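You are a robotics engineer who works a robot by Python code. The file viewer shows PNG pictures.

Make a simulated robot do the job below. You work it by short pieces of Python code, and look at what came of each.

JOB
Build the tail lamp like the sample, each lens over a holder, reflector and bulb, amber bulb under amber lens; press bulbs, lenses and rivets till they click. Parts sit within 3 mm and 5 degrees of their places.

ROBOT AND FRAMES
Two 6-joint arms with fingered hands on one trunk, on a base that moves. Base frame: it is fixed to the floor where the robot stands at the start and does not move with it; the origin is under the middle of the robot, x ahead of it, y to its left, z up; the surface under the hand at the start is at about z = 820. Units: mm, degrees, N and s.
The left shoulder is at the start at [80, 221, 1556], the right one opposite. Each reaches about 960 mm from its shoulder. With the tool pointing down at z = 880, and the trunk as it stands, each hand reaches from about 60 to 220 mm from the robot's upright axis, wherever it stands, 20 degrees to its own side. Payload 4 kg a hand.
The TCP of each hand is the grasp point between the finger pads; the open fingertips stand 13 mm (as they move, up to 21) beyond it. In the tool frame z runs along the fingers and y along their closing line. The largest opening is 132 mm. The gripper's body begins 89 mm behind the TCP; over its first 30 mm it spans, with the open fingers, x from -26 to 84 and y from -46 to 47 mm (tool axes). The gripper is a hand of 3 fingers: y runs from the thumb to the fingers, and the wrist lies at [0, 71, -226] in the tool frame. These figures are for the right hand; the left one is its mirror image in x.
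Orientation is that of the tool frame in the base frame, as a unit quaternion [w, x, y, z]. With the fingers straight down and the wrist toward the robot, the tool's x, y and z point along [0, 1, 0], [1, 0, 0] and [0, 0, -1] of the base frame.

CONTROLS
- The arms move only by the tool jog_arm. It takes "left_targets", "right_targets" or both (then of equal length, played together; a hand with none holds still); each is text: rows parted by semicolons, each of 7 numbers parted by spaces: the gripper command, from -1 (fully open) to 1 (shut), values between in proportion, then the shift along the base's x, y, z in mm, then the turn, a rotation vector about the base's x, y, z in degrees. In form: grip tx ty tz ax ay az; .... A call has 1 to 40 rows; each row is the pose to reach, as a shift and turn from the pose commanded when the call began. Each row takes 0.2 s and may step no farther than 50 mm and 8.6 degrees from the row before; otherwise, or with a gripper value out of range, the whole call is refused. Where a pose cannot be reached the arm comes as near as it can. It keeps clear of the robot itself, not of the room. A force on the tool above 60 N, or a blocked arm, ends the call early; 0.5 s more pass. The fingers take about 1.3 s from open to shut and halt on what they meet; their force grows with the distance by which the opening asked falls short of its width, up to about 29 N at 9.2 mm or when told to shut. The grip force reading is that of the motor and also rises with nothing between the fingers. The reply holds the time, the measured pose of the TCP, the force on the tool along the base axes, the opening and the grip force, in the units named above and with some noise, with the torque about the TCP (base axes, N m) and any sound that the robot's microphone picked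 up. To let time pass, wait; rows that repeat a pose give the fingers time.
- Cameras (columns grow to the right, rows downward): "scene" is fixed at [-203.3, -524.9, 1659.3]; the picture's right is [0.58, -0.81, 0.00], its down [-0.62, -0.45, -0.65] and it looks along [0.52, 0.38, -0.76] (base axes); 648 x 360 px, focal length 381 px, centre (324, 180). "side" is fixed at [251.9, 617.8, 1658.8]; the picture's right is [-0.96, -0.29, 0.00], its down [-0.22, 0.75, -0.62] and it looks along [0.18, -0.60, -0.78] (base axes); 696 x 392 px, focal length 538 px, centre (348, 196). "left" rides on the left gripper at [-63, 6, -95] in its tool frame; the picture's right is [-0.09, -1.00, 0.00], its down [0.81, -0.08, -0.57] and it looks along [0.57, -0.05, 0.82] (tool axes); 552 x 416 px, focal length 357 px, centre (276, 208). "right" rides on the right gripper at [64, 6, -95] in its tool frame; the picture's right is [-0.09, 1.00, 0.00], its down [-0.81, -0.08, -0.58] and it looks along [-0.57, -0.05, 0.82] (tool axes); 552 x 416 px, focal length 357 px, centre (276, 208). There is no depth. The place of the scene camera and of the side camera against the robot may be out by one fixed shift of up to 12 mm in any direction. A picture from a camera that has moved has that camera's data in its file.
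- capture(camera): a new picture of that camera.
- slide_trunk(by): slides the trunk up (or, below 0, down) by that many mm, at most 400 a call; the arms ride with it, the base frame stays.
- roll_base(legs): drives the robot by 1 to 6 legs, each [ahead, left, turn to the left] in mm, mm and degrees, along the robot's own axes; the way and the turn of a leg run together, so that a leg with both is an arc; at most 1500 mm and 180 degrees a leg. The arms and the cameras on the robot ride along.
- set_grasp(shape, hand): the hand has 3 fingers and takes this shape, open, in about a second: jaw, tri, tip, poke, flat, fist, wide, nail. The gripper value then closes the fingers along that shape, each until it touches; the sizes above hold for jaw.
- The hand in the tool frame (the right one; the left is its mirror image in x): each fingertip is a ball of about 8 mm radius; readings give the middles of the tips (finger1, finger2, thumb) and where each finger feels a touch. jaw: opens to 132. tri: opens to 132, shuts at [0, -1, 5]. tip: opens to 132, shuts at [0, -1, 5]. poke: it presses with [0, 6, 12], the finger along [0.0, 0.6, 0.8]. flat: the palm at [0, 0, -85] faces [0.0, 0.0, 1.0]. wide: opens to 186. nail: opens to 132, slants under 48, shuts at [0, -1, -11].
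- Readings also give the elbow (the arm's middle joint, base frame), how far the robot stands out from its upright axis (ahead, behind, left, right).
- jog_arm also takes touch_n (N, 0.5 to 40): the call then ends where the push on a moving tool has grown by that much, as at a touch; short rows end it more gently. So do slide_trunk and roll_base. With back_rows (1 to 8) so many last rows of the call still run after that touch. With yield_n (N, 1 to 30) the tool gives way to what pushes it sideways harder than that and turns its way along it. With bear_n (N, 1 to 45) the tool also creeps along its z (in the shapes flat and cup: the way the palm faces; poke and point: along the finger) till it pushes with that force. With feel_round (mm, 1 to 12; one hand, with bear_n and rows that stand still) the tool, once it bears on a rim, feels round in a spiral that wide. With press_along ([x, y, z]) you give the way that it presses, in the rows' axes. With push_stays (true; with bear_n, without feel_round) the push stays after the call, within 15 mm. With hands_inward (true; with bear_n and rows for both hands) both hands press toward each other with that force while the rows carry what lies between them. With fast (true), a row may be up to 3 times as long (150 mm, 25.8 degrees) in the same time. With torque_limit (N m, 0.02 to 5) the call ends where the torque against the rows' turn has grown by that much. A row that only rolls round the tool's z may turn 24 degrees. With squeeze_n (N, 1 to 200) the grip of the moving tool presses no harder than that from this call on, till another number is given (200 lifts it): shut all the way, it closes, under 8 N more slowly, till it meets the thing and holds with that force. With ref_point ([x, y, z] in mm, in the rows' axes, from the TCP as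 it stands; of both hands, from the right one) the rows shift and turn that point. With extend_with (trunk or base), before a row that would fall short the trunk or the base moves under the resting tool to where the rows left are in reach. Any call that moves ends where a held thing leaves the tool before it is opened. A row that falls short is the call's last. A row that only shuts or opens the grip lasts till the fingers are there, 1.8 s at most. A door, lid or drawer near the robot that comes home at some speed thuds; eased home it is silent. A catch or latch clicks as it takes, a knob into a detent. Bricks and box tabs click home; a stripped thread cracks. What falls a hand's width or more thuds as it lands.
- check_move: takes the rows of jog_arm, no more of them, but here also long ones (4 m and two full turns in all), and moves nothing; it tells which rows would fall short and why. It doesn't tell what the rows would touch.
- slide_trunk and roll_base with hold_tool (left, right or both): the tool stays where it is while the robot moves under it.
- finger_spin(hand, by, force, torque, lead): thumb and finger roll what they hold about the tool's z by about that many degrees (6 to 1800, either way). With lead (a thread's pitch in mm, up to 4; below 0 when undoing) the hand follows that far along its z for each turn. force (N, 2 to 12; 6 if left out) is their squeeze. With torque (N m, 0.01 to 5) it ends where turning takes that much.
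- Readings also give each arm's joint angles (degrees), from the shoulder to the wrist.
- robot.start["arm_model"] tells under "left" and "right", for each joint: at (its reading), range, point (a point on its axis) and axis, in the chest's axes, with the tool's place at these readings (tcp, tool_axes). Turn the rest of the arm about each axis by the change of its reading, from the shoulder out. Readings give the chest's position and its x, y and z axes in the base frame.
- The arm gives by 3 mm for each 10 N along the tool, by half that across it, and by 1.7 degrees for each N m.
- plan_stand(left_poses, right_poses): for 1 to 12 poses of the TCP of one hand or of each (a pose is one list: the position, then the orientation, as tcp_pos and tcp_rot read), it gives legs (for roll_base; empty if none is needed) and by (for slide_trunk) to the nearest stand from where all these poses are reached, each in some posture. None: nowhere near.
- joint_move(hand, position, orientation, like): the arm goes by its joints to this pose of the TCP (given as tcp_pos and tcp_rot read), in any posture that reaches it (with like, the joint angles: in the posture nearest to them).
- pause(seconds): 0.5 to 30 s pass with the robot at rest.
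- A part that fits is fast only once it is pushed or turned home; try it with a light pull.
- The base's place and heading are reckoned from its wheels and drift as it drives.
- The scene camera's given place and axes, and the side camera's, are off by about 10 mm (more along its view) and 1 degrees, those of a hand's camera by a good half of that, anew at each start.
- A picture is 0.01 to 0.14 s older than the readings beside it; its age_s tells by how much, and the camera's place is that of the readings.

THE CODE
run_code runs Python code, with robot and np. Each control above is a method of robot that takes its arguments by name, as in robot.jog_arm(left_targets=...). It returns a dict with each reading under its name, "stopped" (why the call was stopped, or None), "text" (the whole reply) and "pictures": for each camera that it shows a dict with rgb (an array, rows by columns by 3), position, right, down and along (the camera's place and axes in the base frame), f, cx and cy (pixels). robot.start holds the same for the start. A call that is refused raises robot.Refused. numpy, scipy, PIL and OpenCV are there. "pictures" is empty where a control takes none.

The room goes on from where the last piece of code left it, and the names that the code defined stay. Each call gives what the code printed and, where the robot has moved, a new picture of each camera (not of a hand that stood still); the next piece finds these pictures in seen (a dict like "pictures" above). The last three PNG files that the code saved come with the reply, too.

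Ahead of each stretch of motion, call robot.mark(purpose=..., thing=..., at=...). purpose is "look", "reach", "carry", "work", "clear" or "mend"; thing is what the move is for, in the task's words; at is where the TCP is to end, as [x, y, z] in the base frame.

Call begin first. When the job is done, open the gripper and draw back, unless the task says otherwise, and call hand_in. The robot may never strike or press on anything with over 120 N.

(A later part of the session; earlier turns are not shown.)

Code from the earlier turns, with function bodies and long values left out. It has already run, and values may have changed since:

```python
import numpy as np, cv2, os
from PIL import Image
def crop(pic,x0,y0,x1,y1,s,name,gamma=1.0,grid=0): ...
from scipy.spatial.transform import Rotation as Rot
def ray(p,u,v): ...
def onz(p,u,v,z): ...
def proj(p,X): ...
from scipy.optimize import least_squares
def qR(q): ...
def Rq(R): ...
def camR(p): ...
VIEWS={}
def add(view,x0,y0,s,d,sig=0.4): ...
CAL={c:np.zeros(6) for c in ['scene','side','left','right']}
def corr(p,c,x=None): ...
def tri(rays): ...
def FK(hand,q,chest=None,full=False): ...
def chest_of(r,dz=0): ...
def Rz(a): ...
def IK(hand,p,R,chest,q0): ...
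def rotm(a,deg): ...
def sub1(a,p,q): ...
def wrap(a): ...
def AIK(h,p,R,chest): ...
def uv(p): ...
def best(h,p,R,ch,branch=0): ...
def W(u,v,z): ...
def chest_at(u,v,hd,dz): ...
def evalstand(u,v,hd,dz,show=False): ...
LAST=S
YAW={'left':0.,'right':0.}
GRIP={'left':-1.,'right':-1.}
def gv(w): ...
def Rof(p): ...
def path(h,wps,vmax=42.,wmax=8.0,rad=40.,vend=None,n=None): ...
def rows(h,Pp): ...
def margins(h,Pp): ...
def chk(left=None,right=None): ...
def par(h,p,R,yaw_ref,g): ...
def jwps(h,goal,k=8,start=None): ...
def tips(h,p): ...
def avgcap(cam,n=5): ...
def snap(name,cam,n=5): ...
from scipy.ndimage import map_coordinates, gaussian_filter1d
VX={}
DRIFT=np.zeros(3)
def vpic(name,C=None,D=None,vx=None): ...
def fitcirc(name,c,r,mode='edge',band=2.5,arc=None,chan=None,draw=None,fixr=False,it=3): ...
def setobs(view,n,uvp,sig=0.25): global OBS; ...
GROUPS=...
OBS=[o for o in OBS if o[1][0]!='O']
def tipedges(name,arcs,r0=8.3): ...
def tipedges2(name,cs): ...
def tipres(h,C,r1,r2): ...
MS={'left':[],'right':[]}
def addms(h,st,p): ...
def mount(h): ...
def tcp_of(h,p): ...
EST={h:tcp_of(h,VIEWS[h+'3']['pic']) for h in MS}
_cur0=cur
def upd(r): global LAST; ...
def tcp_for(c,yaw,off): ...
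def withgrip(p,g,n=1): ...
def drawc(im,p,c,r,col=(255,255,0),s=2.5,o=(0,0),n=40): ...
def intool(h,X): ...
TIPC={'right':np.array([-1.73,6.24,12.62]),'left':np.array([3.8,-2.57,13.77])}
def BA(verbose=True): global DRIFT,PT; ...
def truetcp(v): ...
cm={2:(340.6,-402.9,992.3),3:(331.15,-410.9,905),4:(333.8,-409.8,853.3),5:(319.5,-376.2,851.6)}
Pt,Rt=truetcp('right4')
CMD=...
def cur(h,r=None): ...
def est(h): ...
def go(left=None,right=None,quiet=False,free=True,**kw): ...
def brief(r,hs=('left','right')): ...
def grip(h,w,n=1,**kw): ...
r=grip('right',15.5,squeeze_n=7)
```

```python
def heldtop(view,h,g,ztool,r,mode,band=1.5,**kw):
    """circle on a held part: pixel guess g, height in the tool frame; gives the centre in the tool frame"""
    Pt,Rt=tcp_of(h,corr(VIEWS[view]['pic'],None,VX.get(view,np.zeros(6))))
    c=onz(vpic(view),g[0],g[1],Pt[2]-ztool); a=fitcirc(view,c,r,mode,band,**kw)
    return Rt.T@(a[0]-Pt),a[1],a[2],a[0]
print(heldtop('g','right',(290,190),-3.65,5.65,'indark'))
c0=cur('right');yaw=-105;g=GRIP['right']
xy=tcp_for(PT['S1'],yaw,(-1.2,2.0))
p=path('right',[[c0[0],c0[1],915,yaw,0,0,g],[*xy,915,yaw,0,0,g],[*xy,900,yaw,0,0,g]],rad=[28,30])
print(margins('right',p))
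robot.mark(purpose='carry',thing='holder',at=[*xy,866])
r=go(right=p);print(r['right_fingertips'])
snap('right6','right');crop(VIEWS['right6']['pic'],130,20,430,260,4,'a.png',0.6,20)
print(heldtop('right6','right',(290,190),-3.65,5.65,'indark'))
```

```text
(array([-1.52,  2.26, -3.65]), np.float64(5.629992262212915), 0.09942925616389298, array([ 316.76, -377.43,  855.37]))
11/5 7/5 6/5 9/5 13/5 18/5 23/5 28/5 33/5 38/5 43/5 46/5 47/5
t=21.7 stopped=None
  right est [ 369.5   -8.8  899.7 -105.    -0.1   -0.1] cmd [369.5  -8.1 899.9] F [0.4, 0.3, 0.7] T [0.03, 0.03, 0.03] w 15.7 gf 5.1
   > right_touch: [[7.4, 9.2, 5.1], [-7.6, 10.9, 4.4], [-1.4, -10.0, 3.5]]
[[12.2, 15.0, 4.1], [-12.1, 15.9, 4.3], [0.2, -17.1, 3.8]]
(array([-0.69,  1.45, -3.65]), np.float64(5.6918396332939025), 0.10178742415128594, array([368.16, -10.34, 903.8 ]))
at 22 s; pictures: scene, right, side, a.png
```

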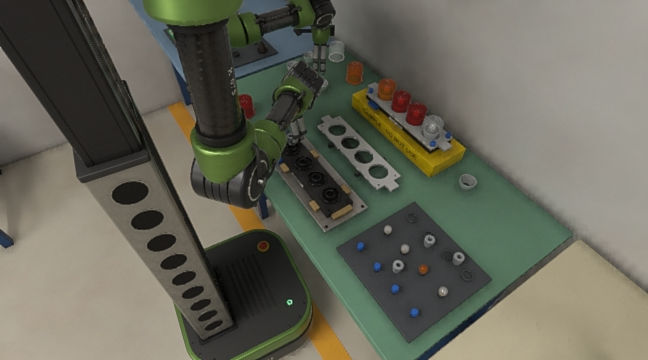

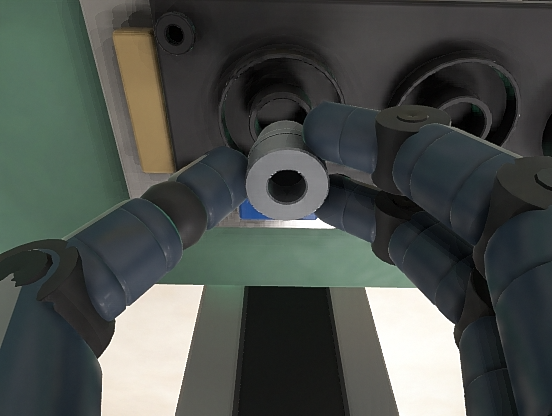

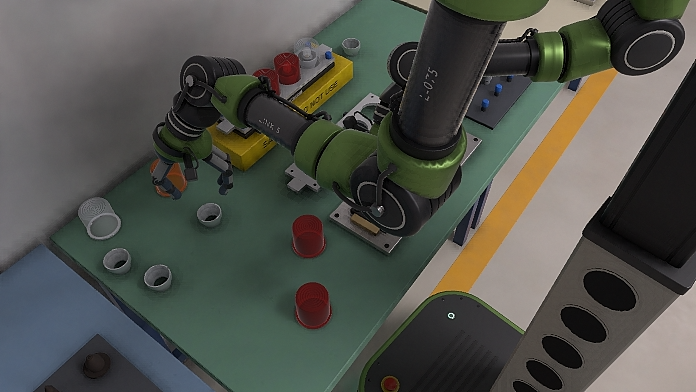

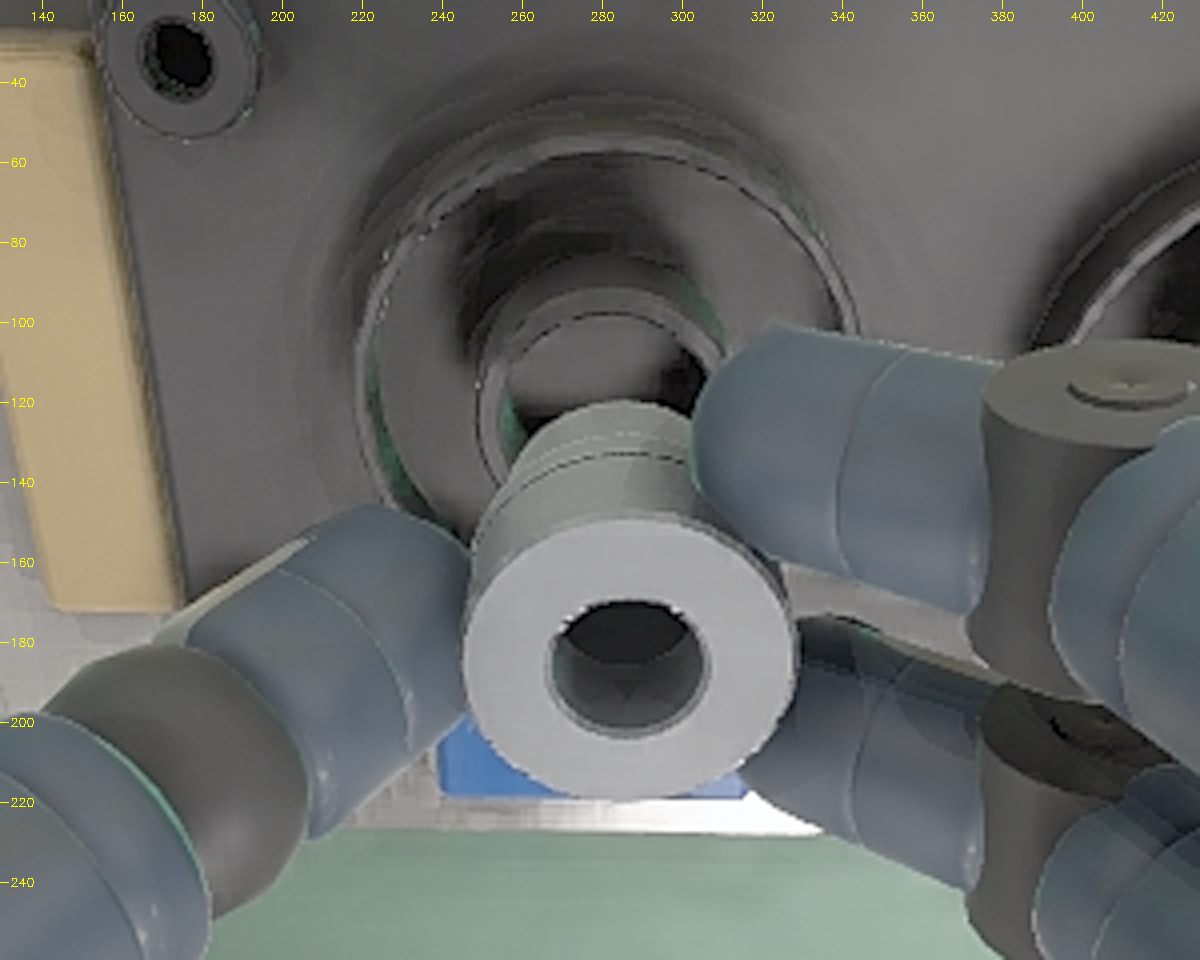

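```python
def arc_of(view,half=70):
    """arc of a level circle that faces the camera (world angles)"""
    a=vpic(view)['along']; m=np.degrees(np.arctan2(-a[1],-a[0])); return (m-half,m+half)
def radial(view,c,r0,r1,arc,n=60):
    p=vpic(view);g=p['rgb'].astype(float).mean(2);th=np.radians(np.linspace(*arc,n));rr=np.arange(r0,r1,.1)
    q=proj(p,np.array(c)+np.stack([np.cos(th),np.sin(th),0*th],1)[:,None,:]*rr[None,:,None])-.5
    return rr,map_coordinates(g,[q[...,1],q[...,0]],order=3,mode='nearest')
rr,I=radial('right5',[*PT['Ha2'][:2],827.4],7,12,arc_of('right5',55)); G=gaussian_filter1d(I,2,axis=1,order=1); print('stem r',rr[G.argmin(1)][::5])
b=heldtop('right6','right',(284,145),23.7,9.6,'inbright',1.5,arc=arc_of('right6',58),fixr=False);print(b)
im=cv2.resize((255*(VIEWS['right6']['pic']['rgb'][0:240,130:552]/255.)**.55).astype(np.uint8),None,fx=3.3,fy=3.3,interpolation=cv2.INTER_CUBIC)
p6=vpic('right6')
for n in ('S1','S2'):
    for r_ in (10.4,13): drawc(im,p6,PT[n],r_,s=3.3,o=(130,0))
    drawc(im,p6,PT[n]-[0,0,7],22,(0,255,255),s=3.3,o=(130,0),n=60)
drawc(im,p6,PT['H1'],2.6,s=3.3,o=(130,0),n=12)
Image.fromarray(im).save('a.png')
print(fitcirc('right6',PT['H1'],2.6,'indark',1.2),PT['H1'])
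```

```text
stem r [8.3 7.7 9.3 9.1 9.2 9.2 9.1 9.2 9.3 9.3 7.2 9.5]
(array([-2.16,  1.31, 23.7 ]), np.float64(10.461128165176602), 0.03656122165325826, array([366.83,  -9.87, 876.45]))
(array([410.23,  15.47, 848.98]), np.float64(2.568007905546985), 0.15138779003671043, array([176.15,  33.96])) [410.44  15.35 848.98]
at 22 s; pictures: a.png
```

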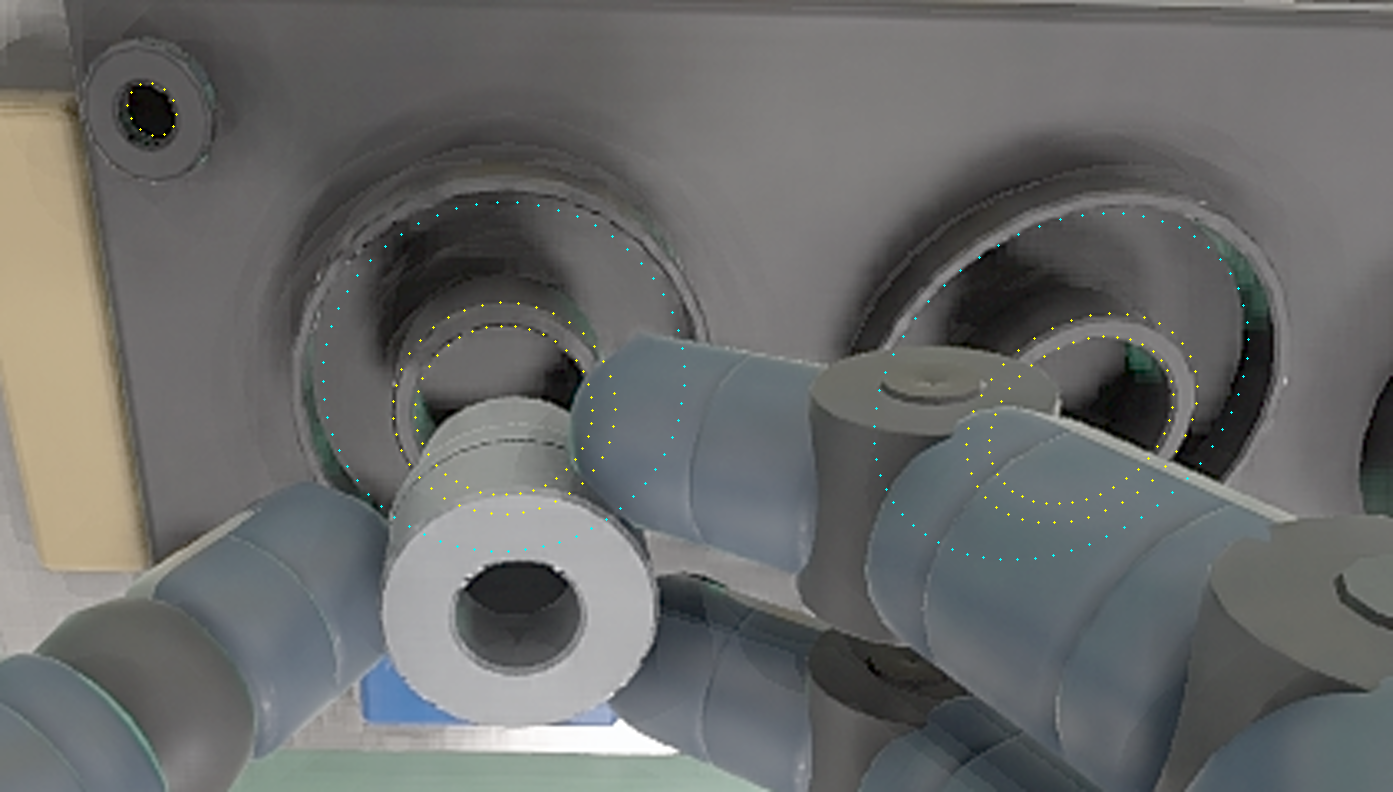

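```python
def down(h,dxy,zs,nlat=2,yaw=None,tilt=None):
    c=cur(h); out=[]
    for i,z in enumerate(zs):
        q=c.copy(); f=min(1,(i+1)/nlat); q[:2]+=f*np.array(dxy); q[2]=z
        if yaw is not None: q[3]+=f*(yaw-c[3])
        if tilt is not None: q[4:6]+=f*np.array(tilt)
        out.append(q)
    return np.array(out)
robot.mark(purpose='carry',thing='holder',at=[369.3,-7.3,866])
r=go(right=down('right',(-.2,.8),[896,891,886,882.5,880,877.5,874,871,869,867.5,866,864.5,863]),touch_n=4);print(r['right_fingertips'])
snap('g','right');crop(VIEWS['g']['pic'],130,40,430,280,4,'a.png',0.6,20)
print(heldtop('g','right',(287,187),-3.65,5.65,'indark'))
```

```text
t=24.9 stopped=stopped in row 13 (right hand): the force on the tool changed by as much as was asked; the commanded pose now lies on the row's line, as far along as the tool got
  right est [ 369.4   -8.8  867.1 -104.9   -0.2    0. ] cmd [369.4  -8.8 867.1] F [0.3, 0.7, 3.2] T [-0.01, 0.02, -0.02] w 17.9 gf 6.6
   > right_touch: [[8.7, 9.6, 4.9], [-8.8, 11.0, 5.4], [-0.4, -9.5, 4.3]]
   > stopped in row 13 (right hand): the force on the tool changed by as much as was asked; the commanded pose now lies on the row's line, as far along as the tool got
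[[11.6, 15.3, 3.5], [-12.1, 15.9, 4.3], [-0.1, -16.4, 3.5]]
(array([-1.36,  1.67, -3.65]), np.float64(5.7067570627025495), 0.10002164679726411, array([367.37, -10.41, 870.8 ]))
at 25 s; pictures: scene, right, side, a.png
```

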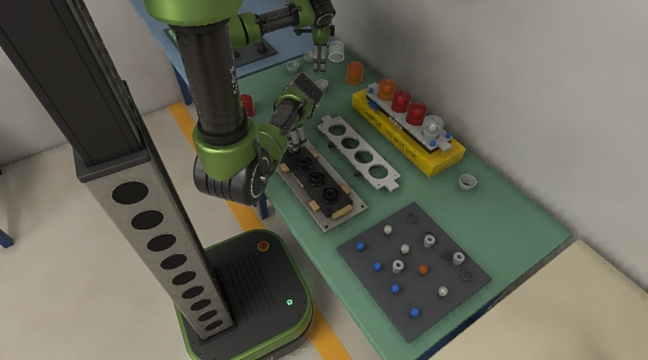

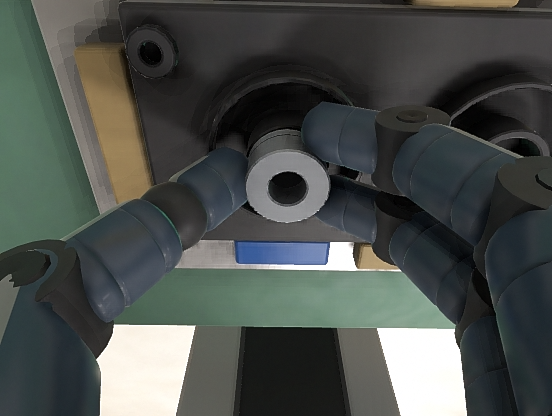

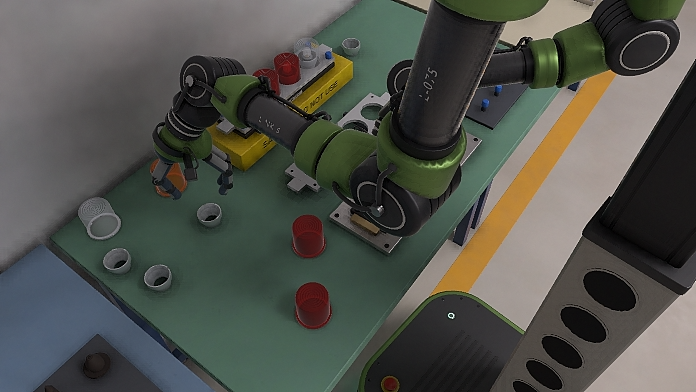

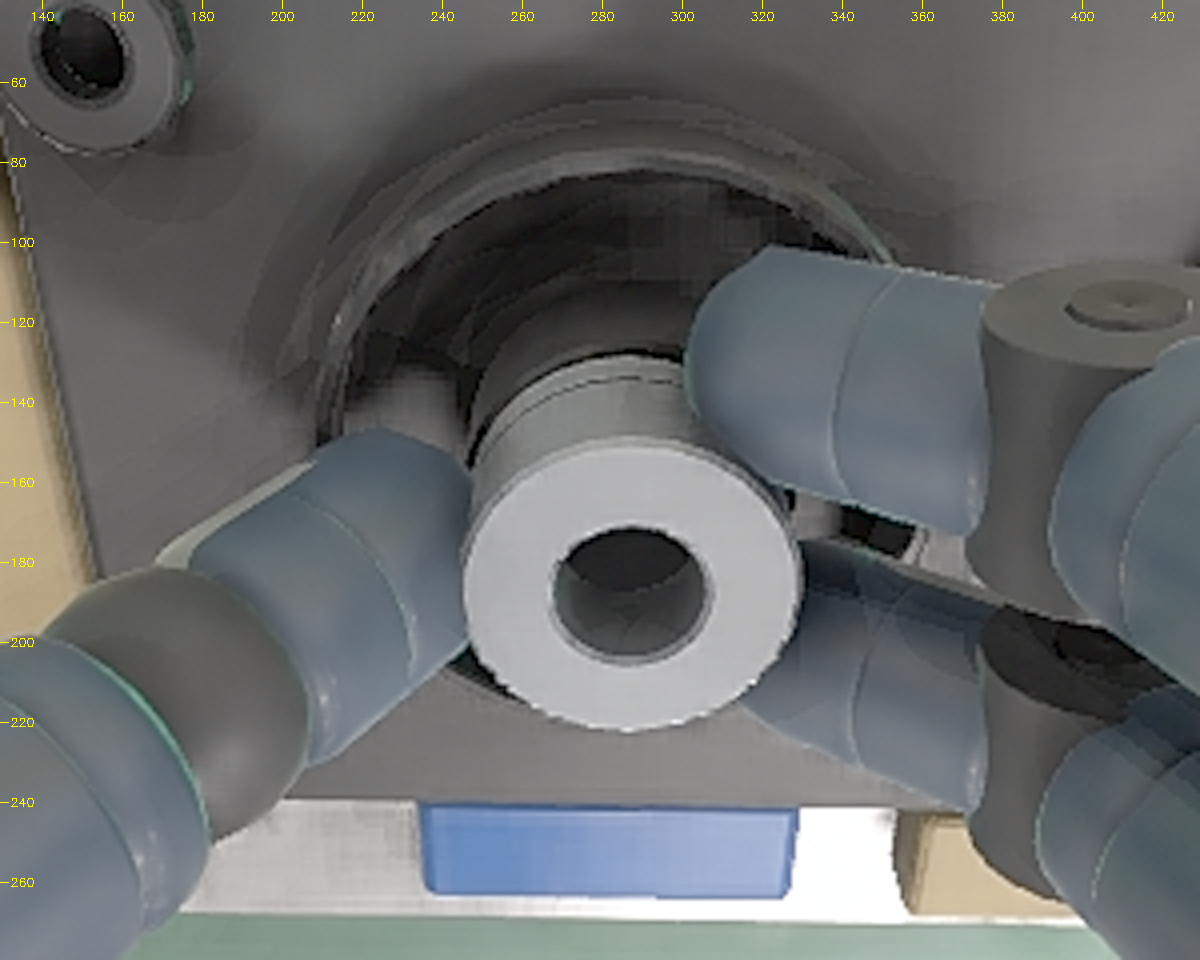

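```python
def travel(h,xy,z,yaw,g,zup,zdn=None,slow=20,tilt=(0,0),g_up=None,vmax=42,rad=25):
    """lift, cross, come down; the last `slow` mm go straight and gently"""
    c=cur(h); zdn=zup if zdn is None else zdn; g_up=c[6] if g_up is None else g_up
    w=[[c[0],c[1],zup,c[3],c[4],c[5],g_up],[*xy,zdn,yaw,*tilt,g],[*xy,z+slow,yaw,*tilt,g]] if zdn>z+slow+1 else [[c[0],c[1],zup,c[3],c[4],c[5],g_up],[*xy,z+slow,yaw,*tilt,g]]
    p=path(h,w,rad=[min(rad,.5*(zup-c[2])),rad][:len(w)-1],vmax=vmax)
    if slow>0:
        k=max(2,int(np.ceil(slow/8))); f=1-(1-np.arange(1,k+1)/k)**1.5
        p=np.vstack([p]+[np.r_[xy,z+slow*(1-a),yaw,tilt,g] for a in f])
    return p
def reach_holder(n,yaw):
    xy=tcp_for(PT[n],yaw,(-.2,1.3))
    p=travel('right',xy,851.2,yaw,gv(33),915,905,slow=22)
    print(margins('right',p))
    robot.mark(purpose='reach',thing='holder',at=[*xy,851.2])
    r=go(right=p)
    snap('g','right');crop(VIEWS['g']['pic'],130,40,430,280,3,'a.png',0.7,20)
    print(heldtop('g','right',(286,187),-3.65,5.65,'indark',2.5))
robot.mark(purpose='clear',thing='holder',at=cur('right')[:3].tolist())
grip('right',33,quiet=True)
reach_holder('Hb',-130)
```

```text
49/5 45/5 41/5 38/5 34/5 30/5 27/5 23/5 20/5 18/5 16/5 15/5 16/5 19/5 20/5 21/5 23/5 23/5
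t=30.5 stopped=None
  right est [ 320.6 -471.8  850.  -129.9   -0.1    0. ] cmd [ 320.7 -472.9  850.9] F [0.9, -0.3, 0.3] T [0.02, 0.0, -0.01] w 32.1 gf 0.0
(array([ 0.35,  2.57, -3.65]), np.float64(5.728340136219867), 0.09229248561318126, array([ 319.76, -474.39,  854.01]))
at 30 s; pictures: scene, right, side, a.png
```

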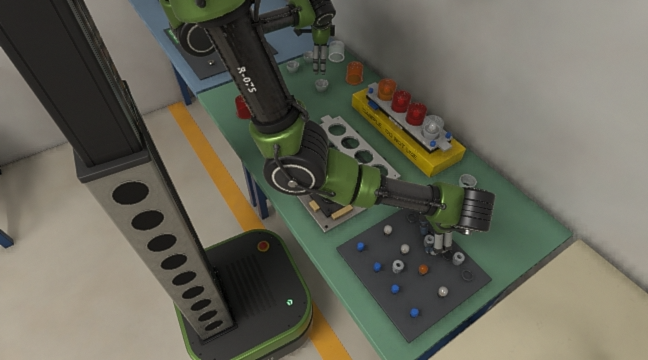

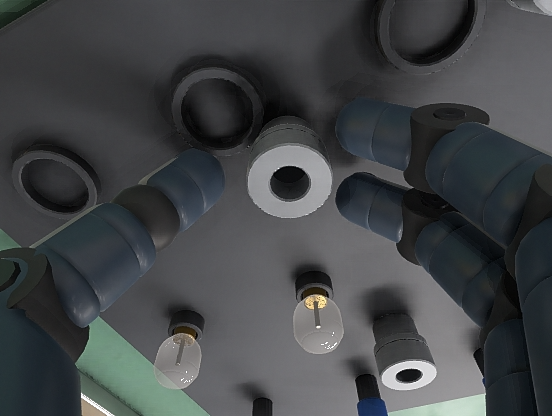

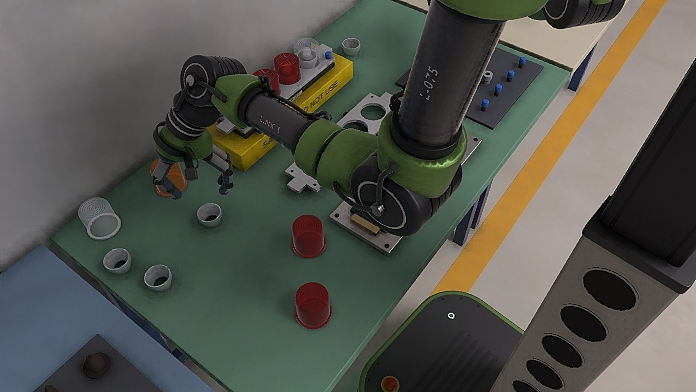

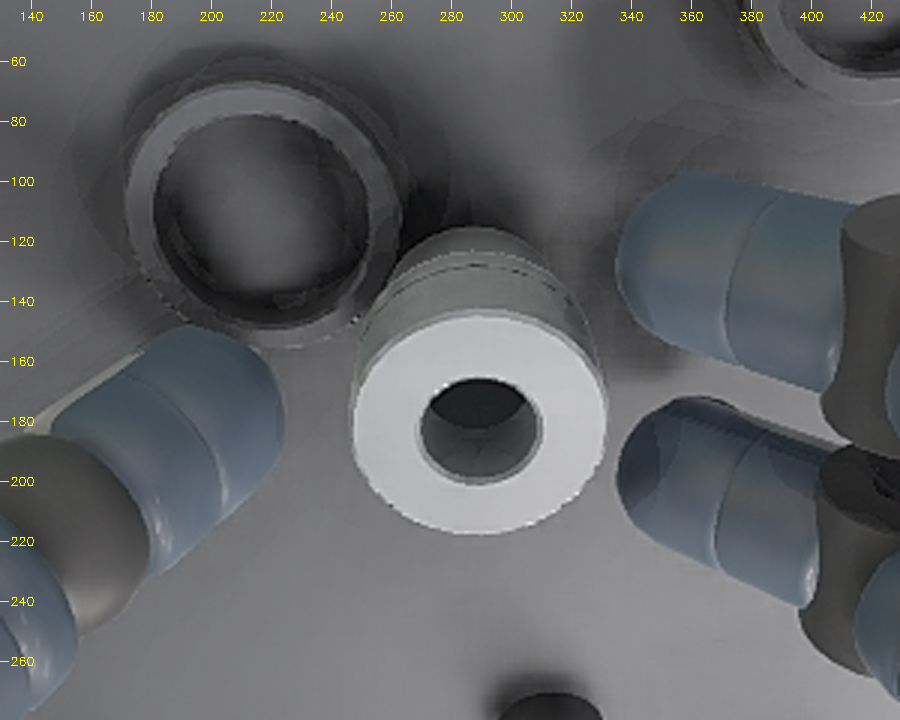

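```python
VIEWS['right7']=VIEWS.pop('g')
def overlay(view,circles,box=(150,30,420,240),s=4,name='a.png',gam=.55):
    x0,y0,x1,y1=box
    im=cv2.resize((255*(VIEWS[view]['pic']['rgb'][y0:y1,x0:x1]/255.)**gam).astype(np.uint8),None,fx=s,fy=s,interpolation=cv2.INTER_CUBIC)
    for c,r_,col in circles: drawc(im,vpic(view),c,r_,col,s=s,o=(x0,y0),n=int(max(12,r_*3)))
    Image.fromarray(im).save(name)
Y_,C_,R_=(255,255,0),(0,255,255),(255,0,0)
def carry_holder(sn,yaw):
    robot.mark(purpose='reach',thing='holder',at=cur('right')[:3].tolist())
    r=grip('right',15.5,squeeze_n=7)
    if not (14<r['right_width']<22 and r['right_gripper_force']>3): print('BAD GRIP'); return
    c0=cur('right');g=GRIP['right']; xy=tcp_for(PT[sn],yaw,(-.7,1.45))
    p=path('right',[[c0[0],c0[1],918,c0[3],0,0,g],[*xy,915,yaw,0,0,g],[*xy,900,yaw,0,0,g]],rad=[24,30])
    print(margins('right',p))
    robot.mark(purpose='carry',thing='holder',at=[*xy,867])
    r=go(right=p); snap('g','right')
    a=heldtop('g','right',(287,187),-3.65,5.65,'indark',2.5);print(a)
    b=heldtop('g','right',(284,145),23.7,9.3,'inbright',1.5,arc=arc_of('g',55),fixr=True);print(b)
    print('socket',PT[sn],'shift by top',(PT[sn]-a[3])[:2],'by stem',(PT[sn]-b[3])[:2])
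    overlay('g',[(PT[sn],10.3,Y_),(PT[sn],12.8,Y_),(b[3],9.3,R_)])
carry_holder('S2',-130)
```

```text
t=31.8 stopped=None
  right est [ 320.5 -471.6  849.9 -129.9   -0.1    0. ] cmd [ 320.7 -472.9  850.9] F [0.4, 0.6, 0.5] T [0.02, -0.02, 0.03] w 17.0 gf 4.9
   > left_mean force: [0.01, -0.13, -0.05]
   > right_mean force: [-0.1, 0.0, 0.0]
   > right_touch: [[7.1, 11.6, 6.4], [-6.6, 12.0, 6.1], [-0.3, -10.3, 5.2]]
21/5 17/5 14/5 16/5 19/5 22/5 26/5 31/5 36/5 38/3 38/3 38/3 40/3 41/3
t=35.2 stopped=None
  right est [ 345.   -72.2  898.6 -130.    -0.1   -0. ] cmd [344.7 -72.2 899.7] F [0.6, 0.0, 0.5] T [-0.02, -0.02, -0.03] w 15.7 gf 3.1
   > right_touch: [[6.9, 12.3, 6.1], [-7.0, 11.3, 7.2], [0.0, -8.4, 6.7]]
(array([-0.61,  2.34, -3.65]), np.float64(5.481792331724943), 0.12565980707631308, array([342.81, -74.12, 902.15]))
(array([ 1.14,  1.66, 23.7 ]), 9.3, 0.14620698724274295, array([344.61, -74.75, 874.8 ]))
socket [343.08 -72.78 856.91] shift by top [0.28 1.34] by stem [-1.52  1.97]
at 35 s; pictures: scene, right, side, a.png
```

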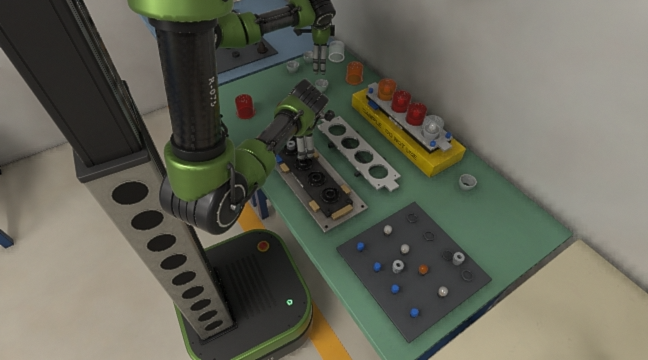

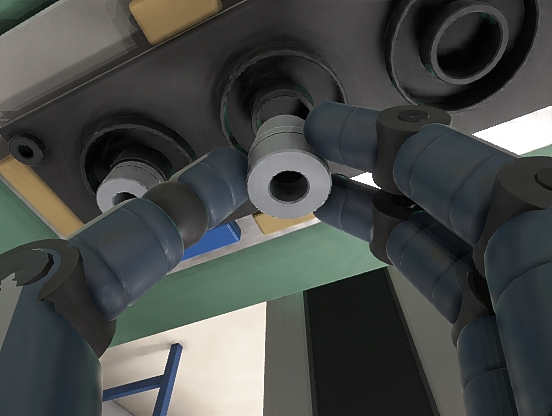

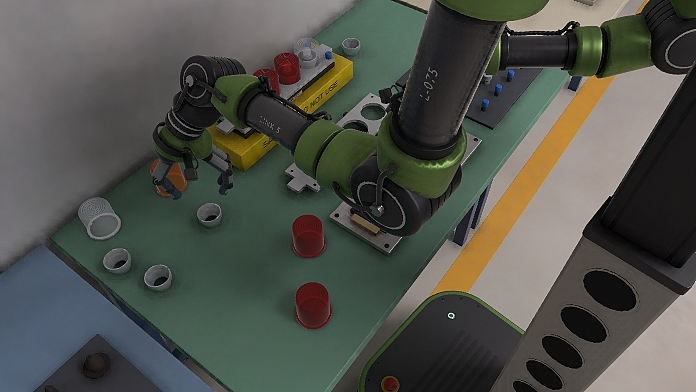

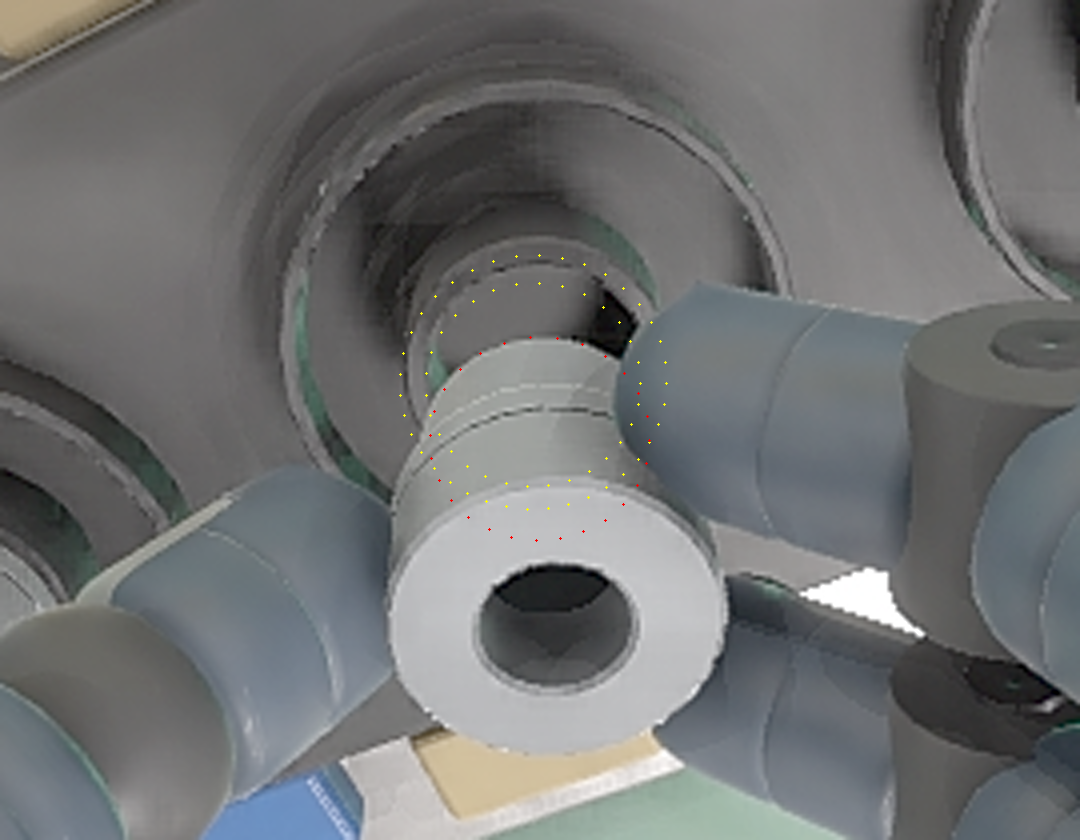

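```python
VIEWS['right8']=VIEWS.pop('g')
def topface(view,c,ri,ro,arc=None,band=2.0,prt=True):
    """fit a flat ring (top face of a boss) by its two edges"""
    p=vpic(view);im=p['rgb'].astype(float).mean(2)
    g=np.log(im+12); gy=gaussian_filter1d(gaussian_filter1d(g,.6,axis=1),.6,axis=0,order=1);gx=gaussian_filter1d(gaussian_filter1d(g,.6,axis=0),.6,axis=1,order=1)
    th=np.radians(np.arange(0,360,3) if arc is None else np.arange(arc[0],arc[1],2)); D=np.stack([np.cos(th),np.sin(th),0*th],1)
    def score(cc):
        s=0
        for r_ in (ri,ro):
            q=proj(p,cc+D*r_)-.5; t=np.gradient(q,axis=0); n=np.stack([t[:,1],-t[:,0]],1); n/=np.linalg.norm(n,axis=1)[:,None]
            e=np.abs(map_coordinates(gx,[q[:,1],q[:,0]],order=1)*n[:,0]+map_coordinates(gy,[q[:,1],q[:,0]],order=1)*n[:,1])
            s+=np.sqrt(e+1e-4).mean()
        return s
    c=np.array(c,float)
    for b,st in ((band,.4),(.4,.08)):
        G=np.arange(-b,b+1e-6,st); Sx=[(score(c+[a,bb,0]),a,bb) for a in G for bb in G]; m=max(Sx); c=c+[m[1],m[2],0]
    return c,m[0],proj(p,c)
for ri,ro in ((10.2,12.6),(10.4,12.8),(10.6,13),(10.4,13),(10.6,12.7)):
    print(ri,ro,topface('right8',PT['S3'],ri,ro,band=3),topface('right8',PT['S2'],ri,ro,arc=arc_of('right8',75),band=3)[:2])
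print(PT['S3'],PT['S2'])
print(fitcirc('right8',PT['H2'],2.7,'indark',2),PT['H2'])
for z,r0 in ((851,23.3),(850,23.3),(849,23.3)):
    c=topface('right8',[*PT['S2'][:2],z],22.7,24.2,arc=arc_of('right8',85),band=3);print(z,c[:2])
overlay('right8',[(PT['S3'],10.3,Y_),(PT['S3'],12.8,Y_),(PT['H2'],2.7,Y_),(PT['S2'],12.8,Y_),([*PT['S3'][:2],851],23.5,C_),([*PT['S2'][:2],851],23.5,C_),([*PT['S1'][:2],851],23.5,C_)],(0,0,552,240),2.7)
```

```text
10.2 12.6 (array([ 319.01, -136.86,  856.95]), np.float64(1.051581198912565), array([468.43,  46.93])) (array([344.32, -74.18, 856.91]), np.float64(0.7958747565922655))
10.4 12.8 (array([ 319.09, -136.78,  856.95]), np.float64(1.058222328989748), array([468.09,  46.94])) (array([344.16, -73.94, 856.91]), np.float64(0.8022390361343299))
10.6 13 (array([ 319.01, -137.02,  856.95]), np.float64(0.9476368180695531), array([468.86,  46.57])) (array([343.92, -74.02, 856.91]), np.float64(0.7992296745716491))
10.4 13 (array([ 319.17, -136.86,  856.95]), np.float64(1.010526887401967), array([468.19,  46.57])) (array([344.  , -74.02, 856.91]), np.float64(0.80488592392794))
10.6 12.7 (array([ 318.85, -136.86,  856.95]), np.float64(1.0582971332245932), array([468.66,  47.29])) (array([344.24, -74.02, 856.91]), np.float64(0.7594124649349953))
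[ 317.85 -136.18  856.95] [343.08 -72.78 856.91]
(array([354.74,  37.04, 848.94]), np.float64(1.5098506126961913), 0.14291434732819353, array([115.88, 249.79])) [354.67  37.23 848.94]
851 (array([344.64, -74.34, 851.  ]), np.float64(0.7558923078911919))
850 (array([344.48, -74.18, 850.  ]), np.float64(0.7414869650584981))
849 (array([344.32, -74.26, 849.  ]), np.float64(0.7448738351888206))
at 35 s; pictures: a.png
```

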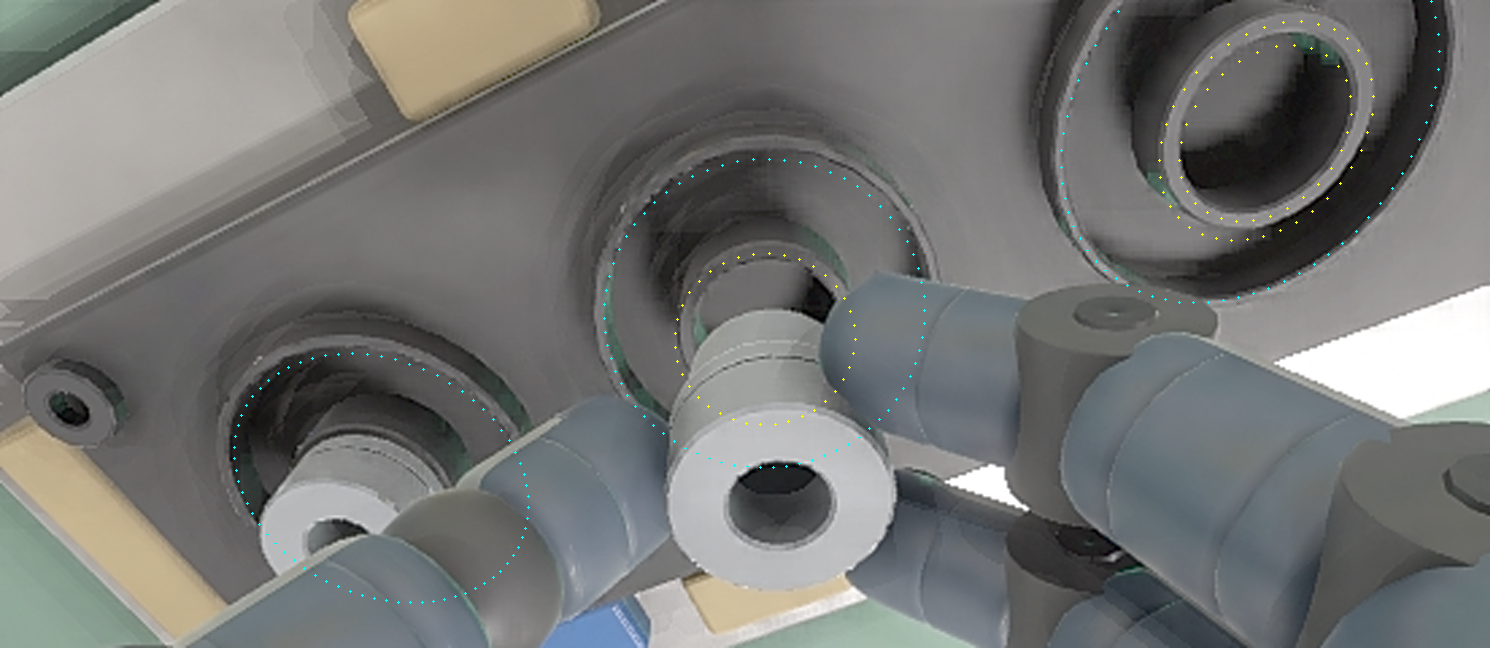

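```python
def insert_holder(d0,d1,z0=None):
    zs=[896,891,886,882.5,880,877.5,874,871,869,867.5,866,864.5,863]
    p=down('right',d0,zs)
    for q in p: q[:2]+=(np.array(d1)-d0)*np.clip((878.5-q[2])/7,0,1)
    robot.mark(purpose='carry',thing='holder',at=[*p[-1][:2],867])
    r=go(right=p,touch_n=4)
    snap('g','right');crop(VIEWS['g']['pic'],170,70,400,250,3,'a.png',0.6,20)
    print(heldtop('g','right',(287,187),-3.65,5.65,'indark'))
    return r
r=insert_holder((-.7,.95),(.6,.5))
```

```text
t=38.6 stopped=stopped in row 13 (right hand): the force on the tool changed by as much as was asked; the commanded pose now lies on the row's line, as far along as the tool got
  right est [ 344.7  -71.   866.4 -130.    -0.1   -0. ] cmd [344.7 -71.  866.4] F [0.2, -0.4, 1.1] T [-0.03, 0.03, -0.01] w 15.5 gf 5.0
   > right_touch: [[7.6, 11.0, 6.1], [-7.1, 11.7, 7.1], [0.2, -9.0, 4.6]]
   > stopped in row 13 (right hand): the force on the tool changed by as much as was asked; the commanded pose now lies on the row's line, as far along as the tool got
(array([-0.06,  2.17, -3.65]), np.float64(5.441398249798634), 0.09797031616197227, array([343.77, -72.23, 870.4 ]))
at 39 s; pictures: scene, right, side, a.png
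```

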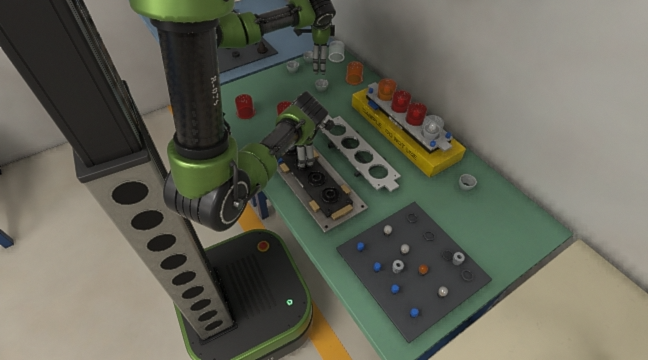

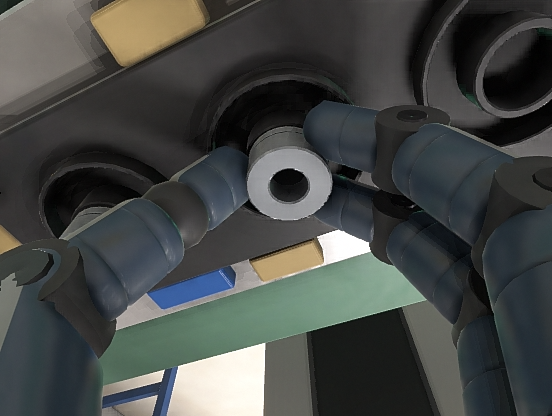

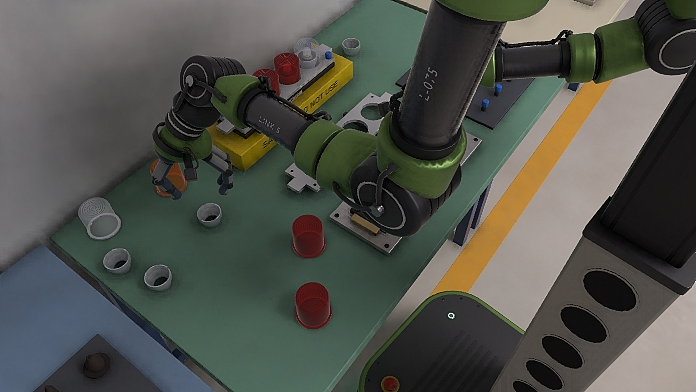

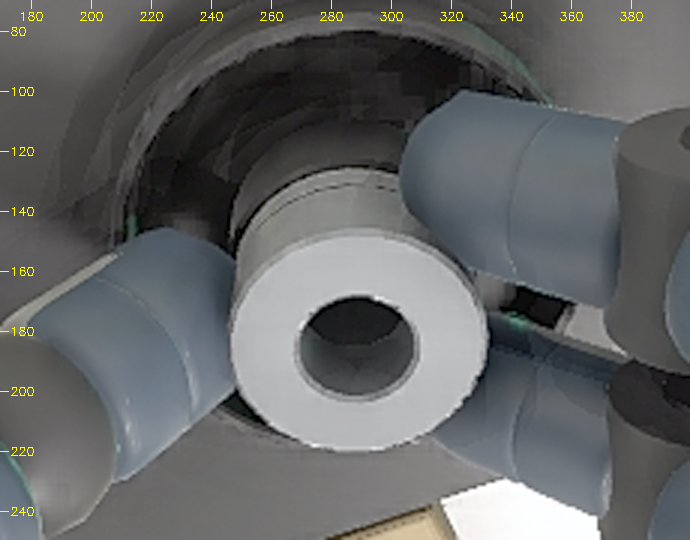

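```python
robot.mark(purpose='clear',thing='holder',at=cur('right')[:3].tolist())
grip('right',33,quiet=True)
reach_holder('Hc',-138)
```

```text
46/3 40/3 38/3 39/3 40/3 36/5 31/5 27/5 24/5 22/5 20/5 19/5 19/5 20/5 24/5 25/5 27/5 28/5 29/5
t=45.0 stopped=None
  right est [ 317.8 -549.8  849.5 -138.1    0.1    0.1] cmd [ 317.2 -550.   850.8] F [0.1, -0.3, 0.5] T [0.03, -0.01, 0.0] w 34.4 gf 0.1
(array([-1.4 ,  2.16, -3.65]), np.float64(5.73181837983408), 0.10551623442507196, array([ 315.33, -549.92,  853.29]))
at 45 s; pictures: scene, right, side, a.png
```

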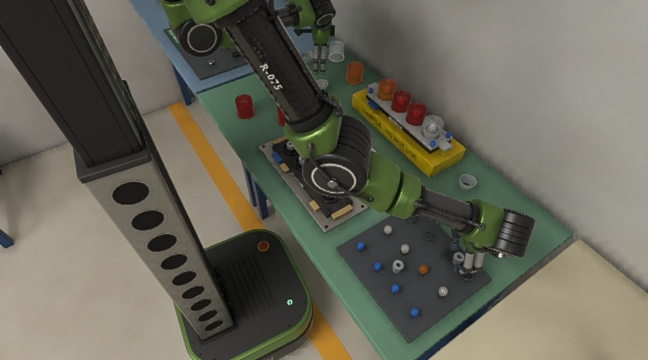

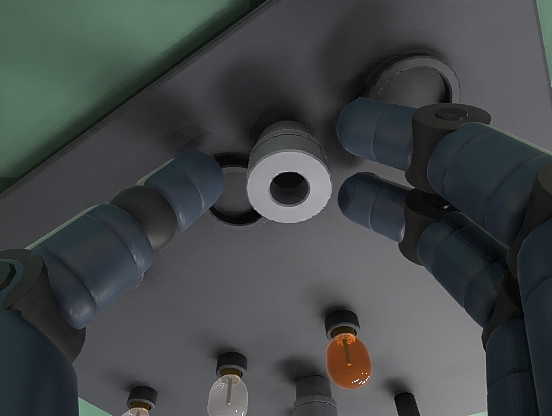

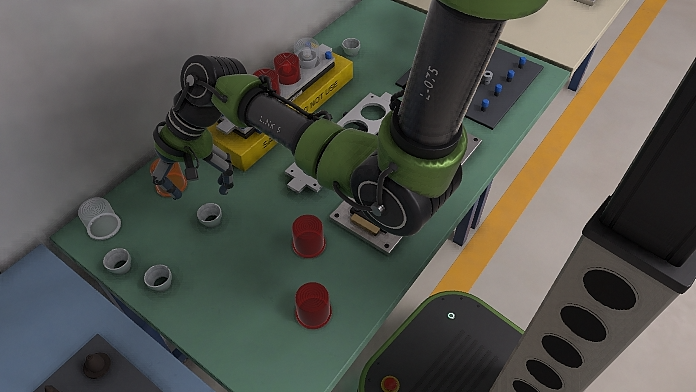

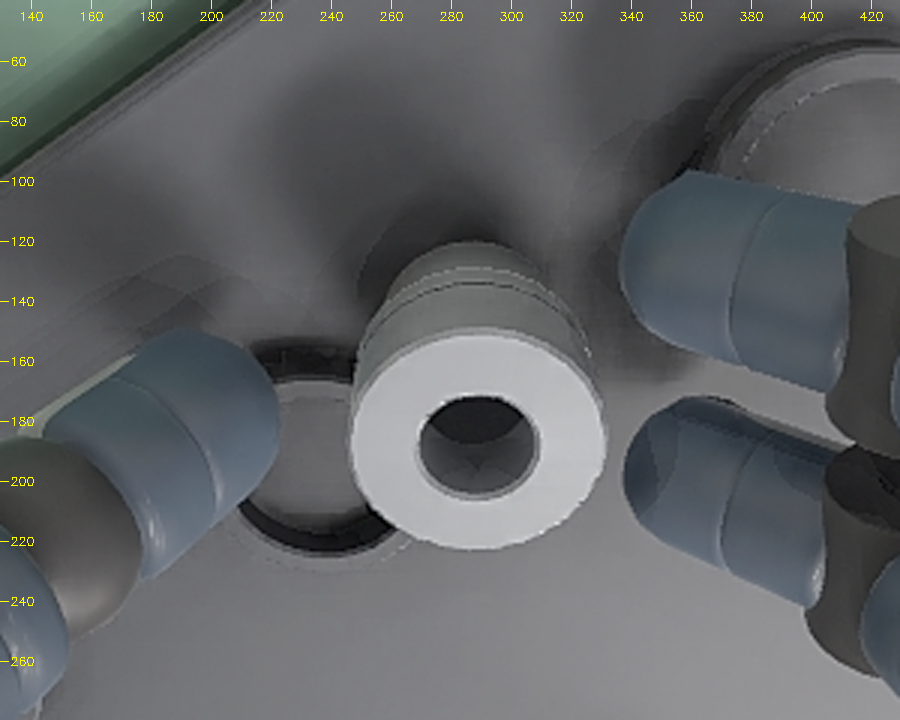

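```python
VIEWS['right9']=VIEWS.pop('g')
def carry_holder(sn,yaw):
    global D0,D1
    robot.mark(purpose='reach',thing='holder',at=cur('right')[:3].tolist())
    r=grip('right',14.8,squeeze_n=7)
    if not (13<r['right_width']<22 and r['right_gripper_force']>3): print('BAD GRIP'); return
    c0=cur('right');g=GRIP['right']; xy=tcp_for(PT[sn],yaw,(-.4,1.8))
    p=path('right',[[c0[0],c0[1],918,c0[3],0,0,g],[*xy,915,yaw,0,0,g],[*xy,900,yaw,0,0,g]],rad=[24,30])
    print(margins('right',p))
    robot.mark(purpose='carry',thing='holder',at=[*xy,867])
    r=go(right=p); snap('g','right')
    a=heldtop('g','right',(287,187),-4,5.6,'indark',2.5);print(a)
    b=heldtop('g','right',(284,145),23.4,9.3,'inbright',1.5,arc=arc_of('g',55),fixr=True);print(b)
    s=topface('g',PT[sn],10.4,12.8,arc=arc_of('g',75),band=3)[0]
    D0=(s-b[3])[:2];D1=(s-.7*a[3]-.3*b[3])[:2]
    print('socket',PT[sn],s,'shift',D0,D1)
    overlay('g',[(s,10.4,Y_),(s,12.8,Y_),(b[3],9.3,R_)],s=3)
carry_holder('S3',-138)
```

```text
t=46.2 stopped=None
  right est [ 317.9 -549.6  849.4 -138.1    0.1    0.1] cmd [ 317.2 -550.   850.8] F [-0.9, 0.7, -0.1] T [0.0, 0.0, 0.02] w 19.1 gf 7.1
   > left_mean force: [0.13, -0.17, 0.28]
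   > right_mean force: [0.12, -0.05, -0.01]
   > right_touch: [[6.7, 12.1, 5.0], [-6.5, 11.1, 4.9], [0.3, -9.8, 4.7]]
26/5 21/5 17/5 18/5 19/5 21/5 24/5 28/5 32/5 38/5 36/3 35/3 36/3 38/3
t=50.3 stopped=None
  right est [ 319.4 -133.6  898.8 -138.1   -0.     0. ] cmd [ 319.4 -134.9  899.7] F [0.9, -0.3, 1.2] T [0.02, 0.04, 0.02] w 17.5 gf 6.4
   > right_touch: [[7.5, 11.2, 4.8], [-7.1, 10.3, 6.9], [1.0, -10.9, 3.6]]
(array([-1.43,  0.76, -4.  ]), np.float64(5.582297938175108), 0.14689185071202315, array([ 318.05, -132.59,  902.69]))
(array([ 0.37,  0.25, 23.4 ]), 9.3, 0.13470276255405178, array([ 319.61, -133.58,  875.29]))
socket [ 317.85 -136.18  856.95] [ 319.41 -135.5   856.95] shift [-0.21 -1.92] [ 0.89 -2.61]
at 50 s; pictures: scene, right, side, a.png
```

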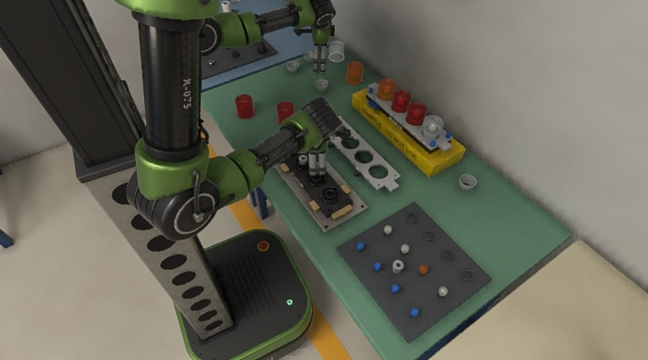

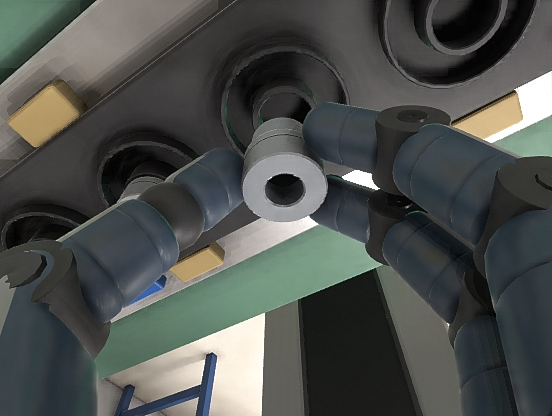

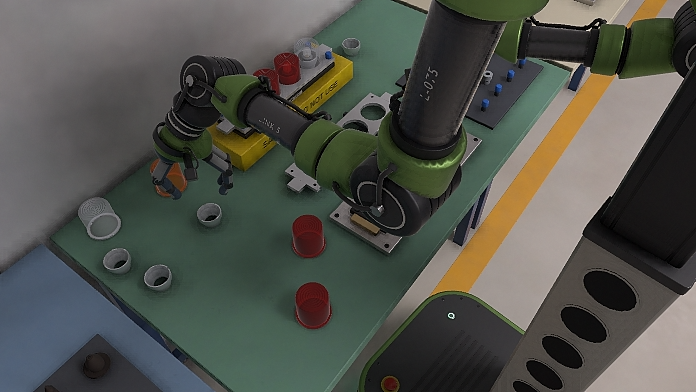

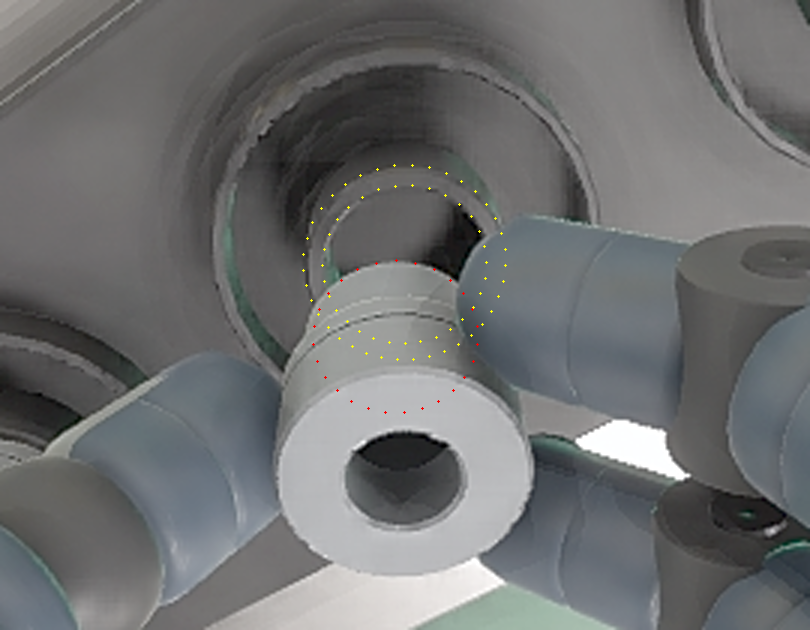

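```python
VIEWS['right10']=VIEWS['g']
r=insert_holder((-.4,-2.1),(.6,-2.7))
```

```text
t=52.5 stopped=stopped in row 9 (right hand): the force on the tool changed by as much as was asked; the commanded pose now lies on the row's line, as far along as the tool got
  right est [ 320.8 -137.2  876.8 -138.2    0.1    0.1] cmd [ 320.8 -137.2  876.8] F [-0.6, 1.0, 2.5] T [0.01, 0.0, 0.01] w 17.2 gf 7.1
   > right_touch: [[7.8, 10.2, 4.8], [-6.7, 9.6, 5.6], [0.3, -11.3, 3.8]]
   > stopped in row 9 (right hand): the force on the tool changed by as much as was asked; the commanded pose now lies on the row's line, as far along as the tool got
(array([-2.52,  0.14, -3.64]), np.float64(5.709419614624513), 0.08993513770432804, array([ 318.77, -135.6 ,  880.85]))
at 52 s; pictures: scene, right, side, a.png
```

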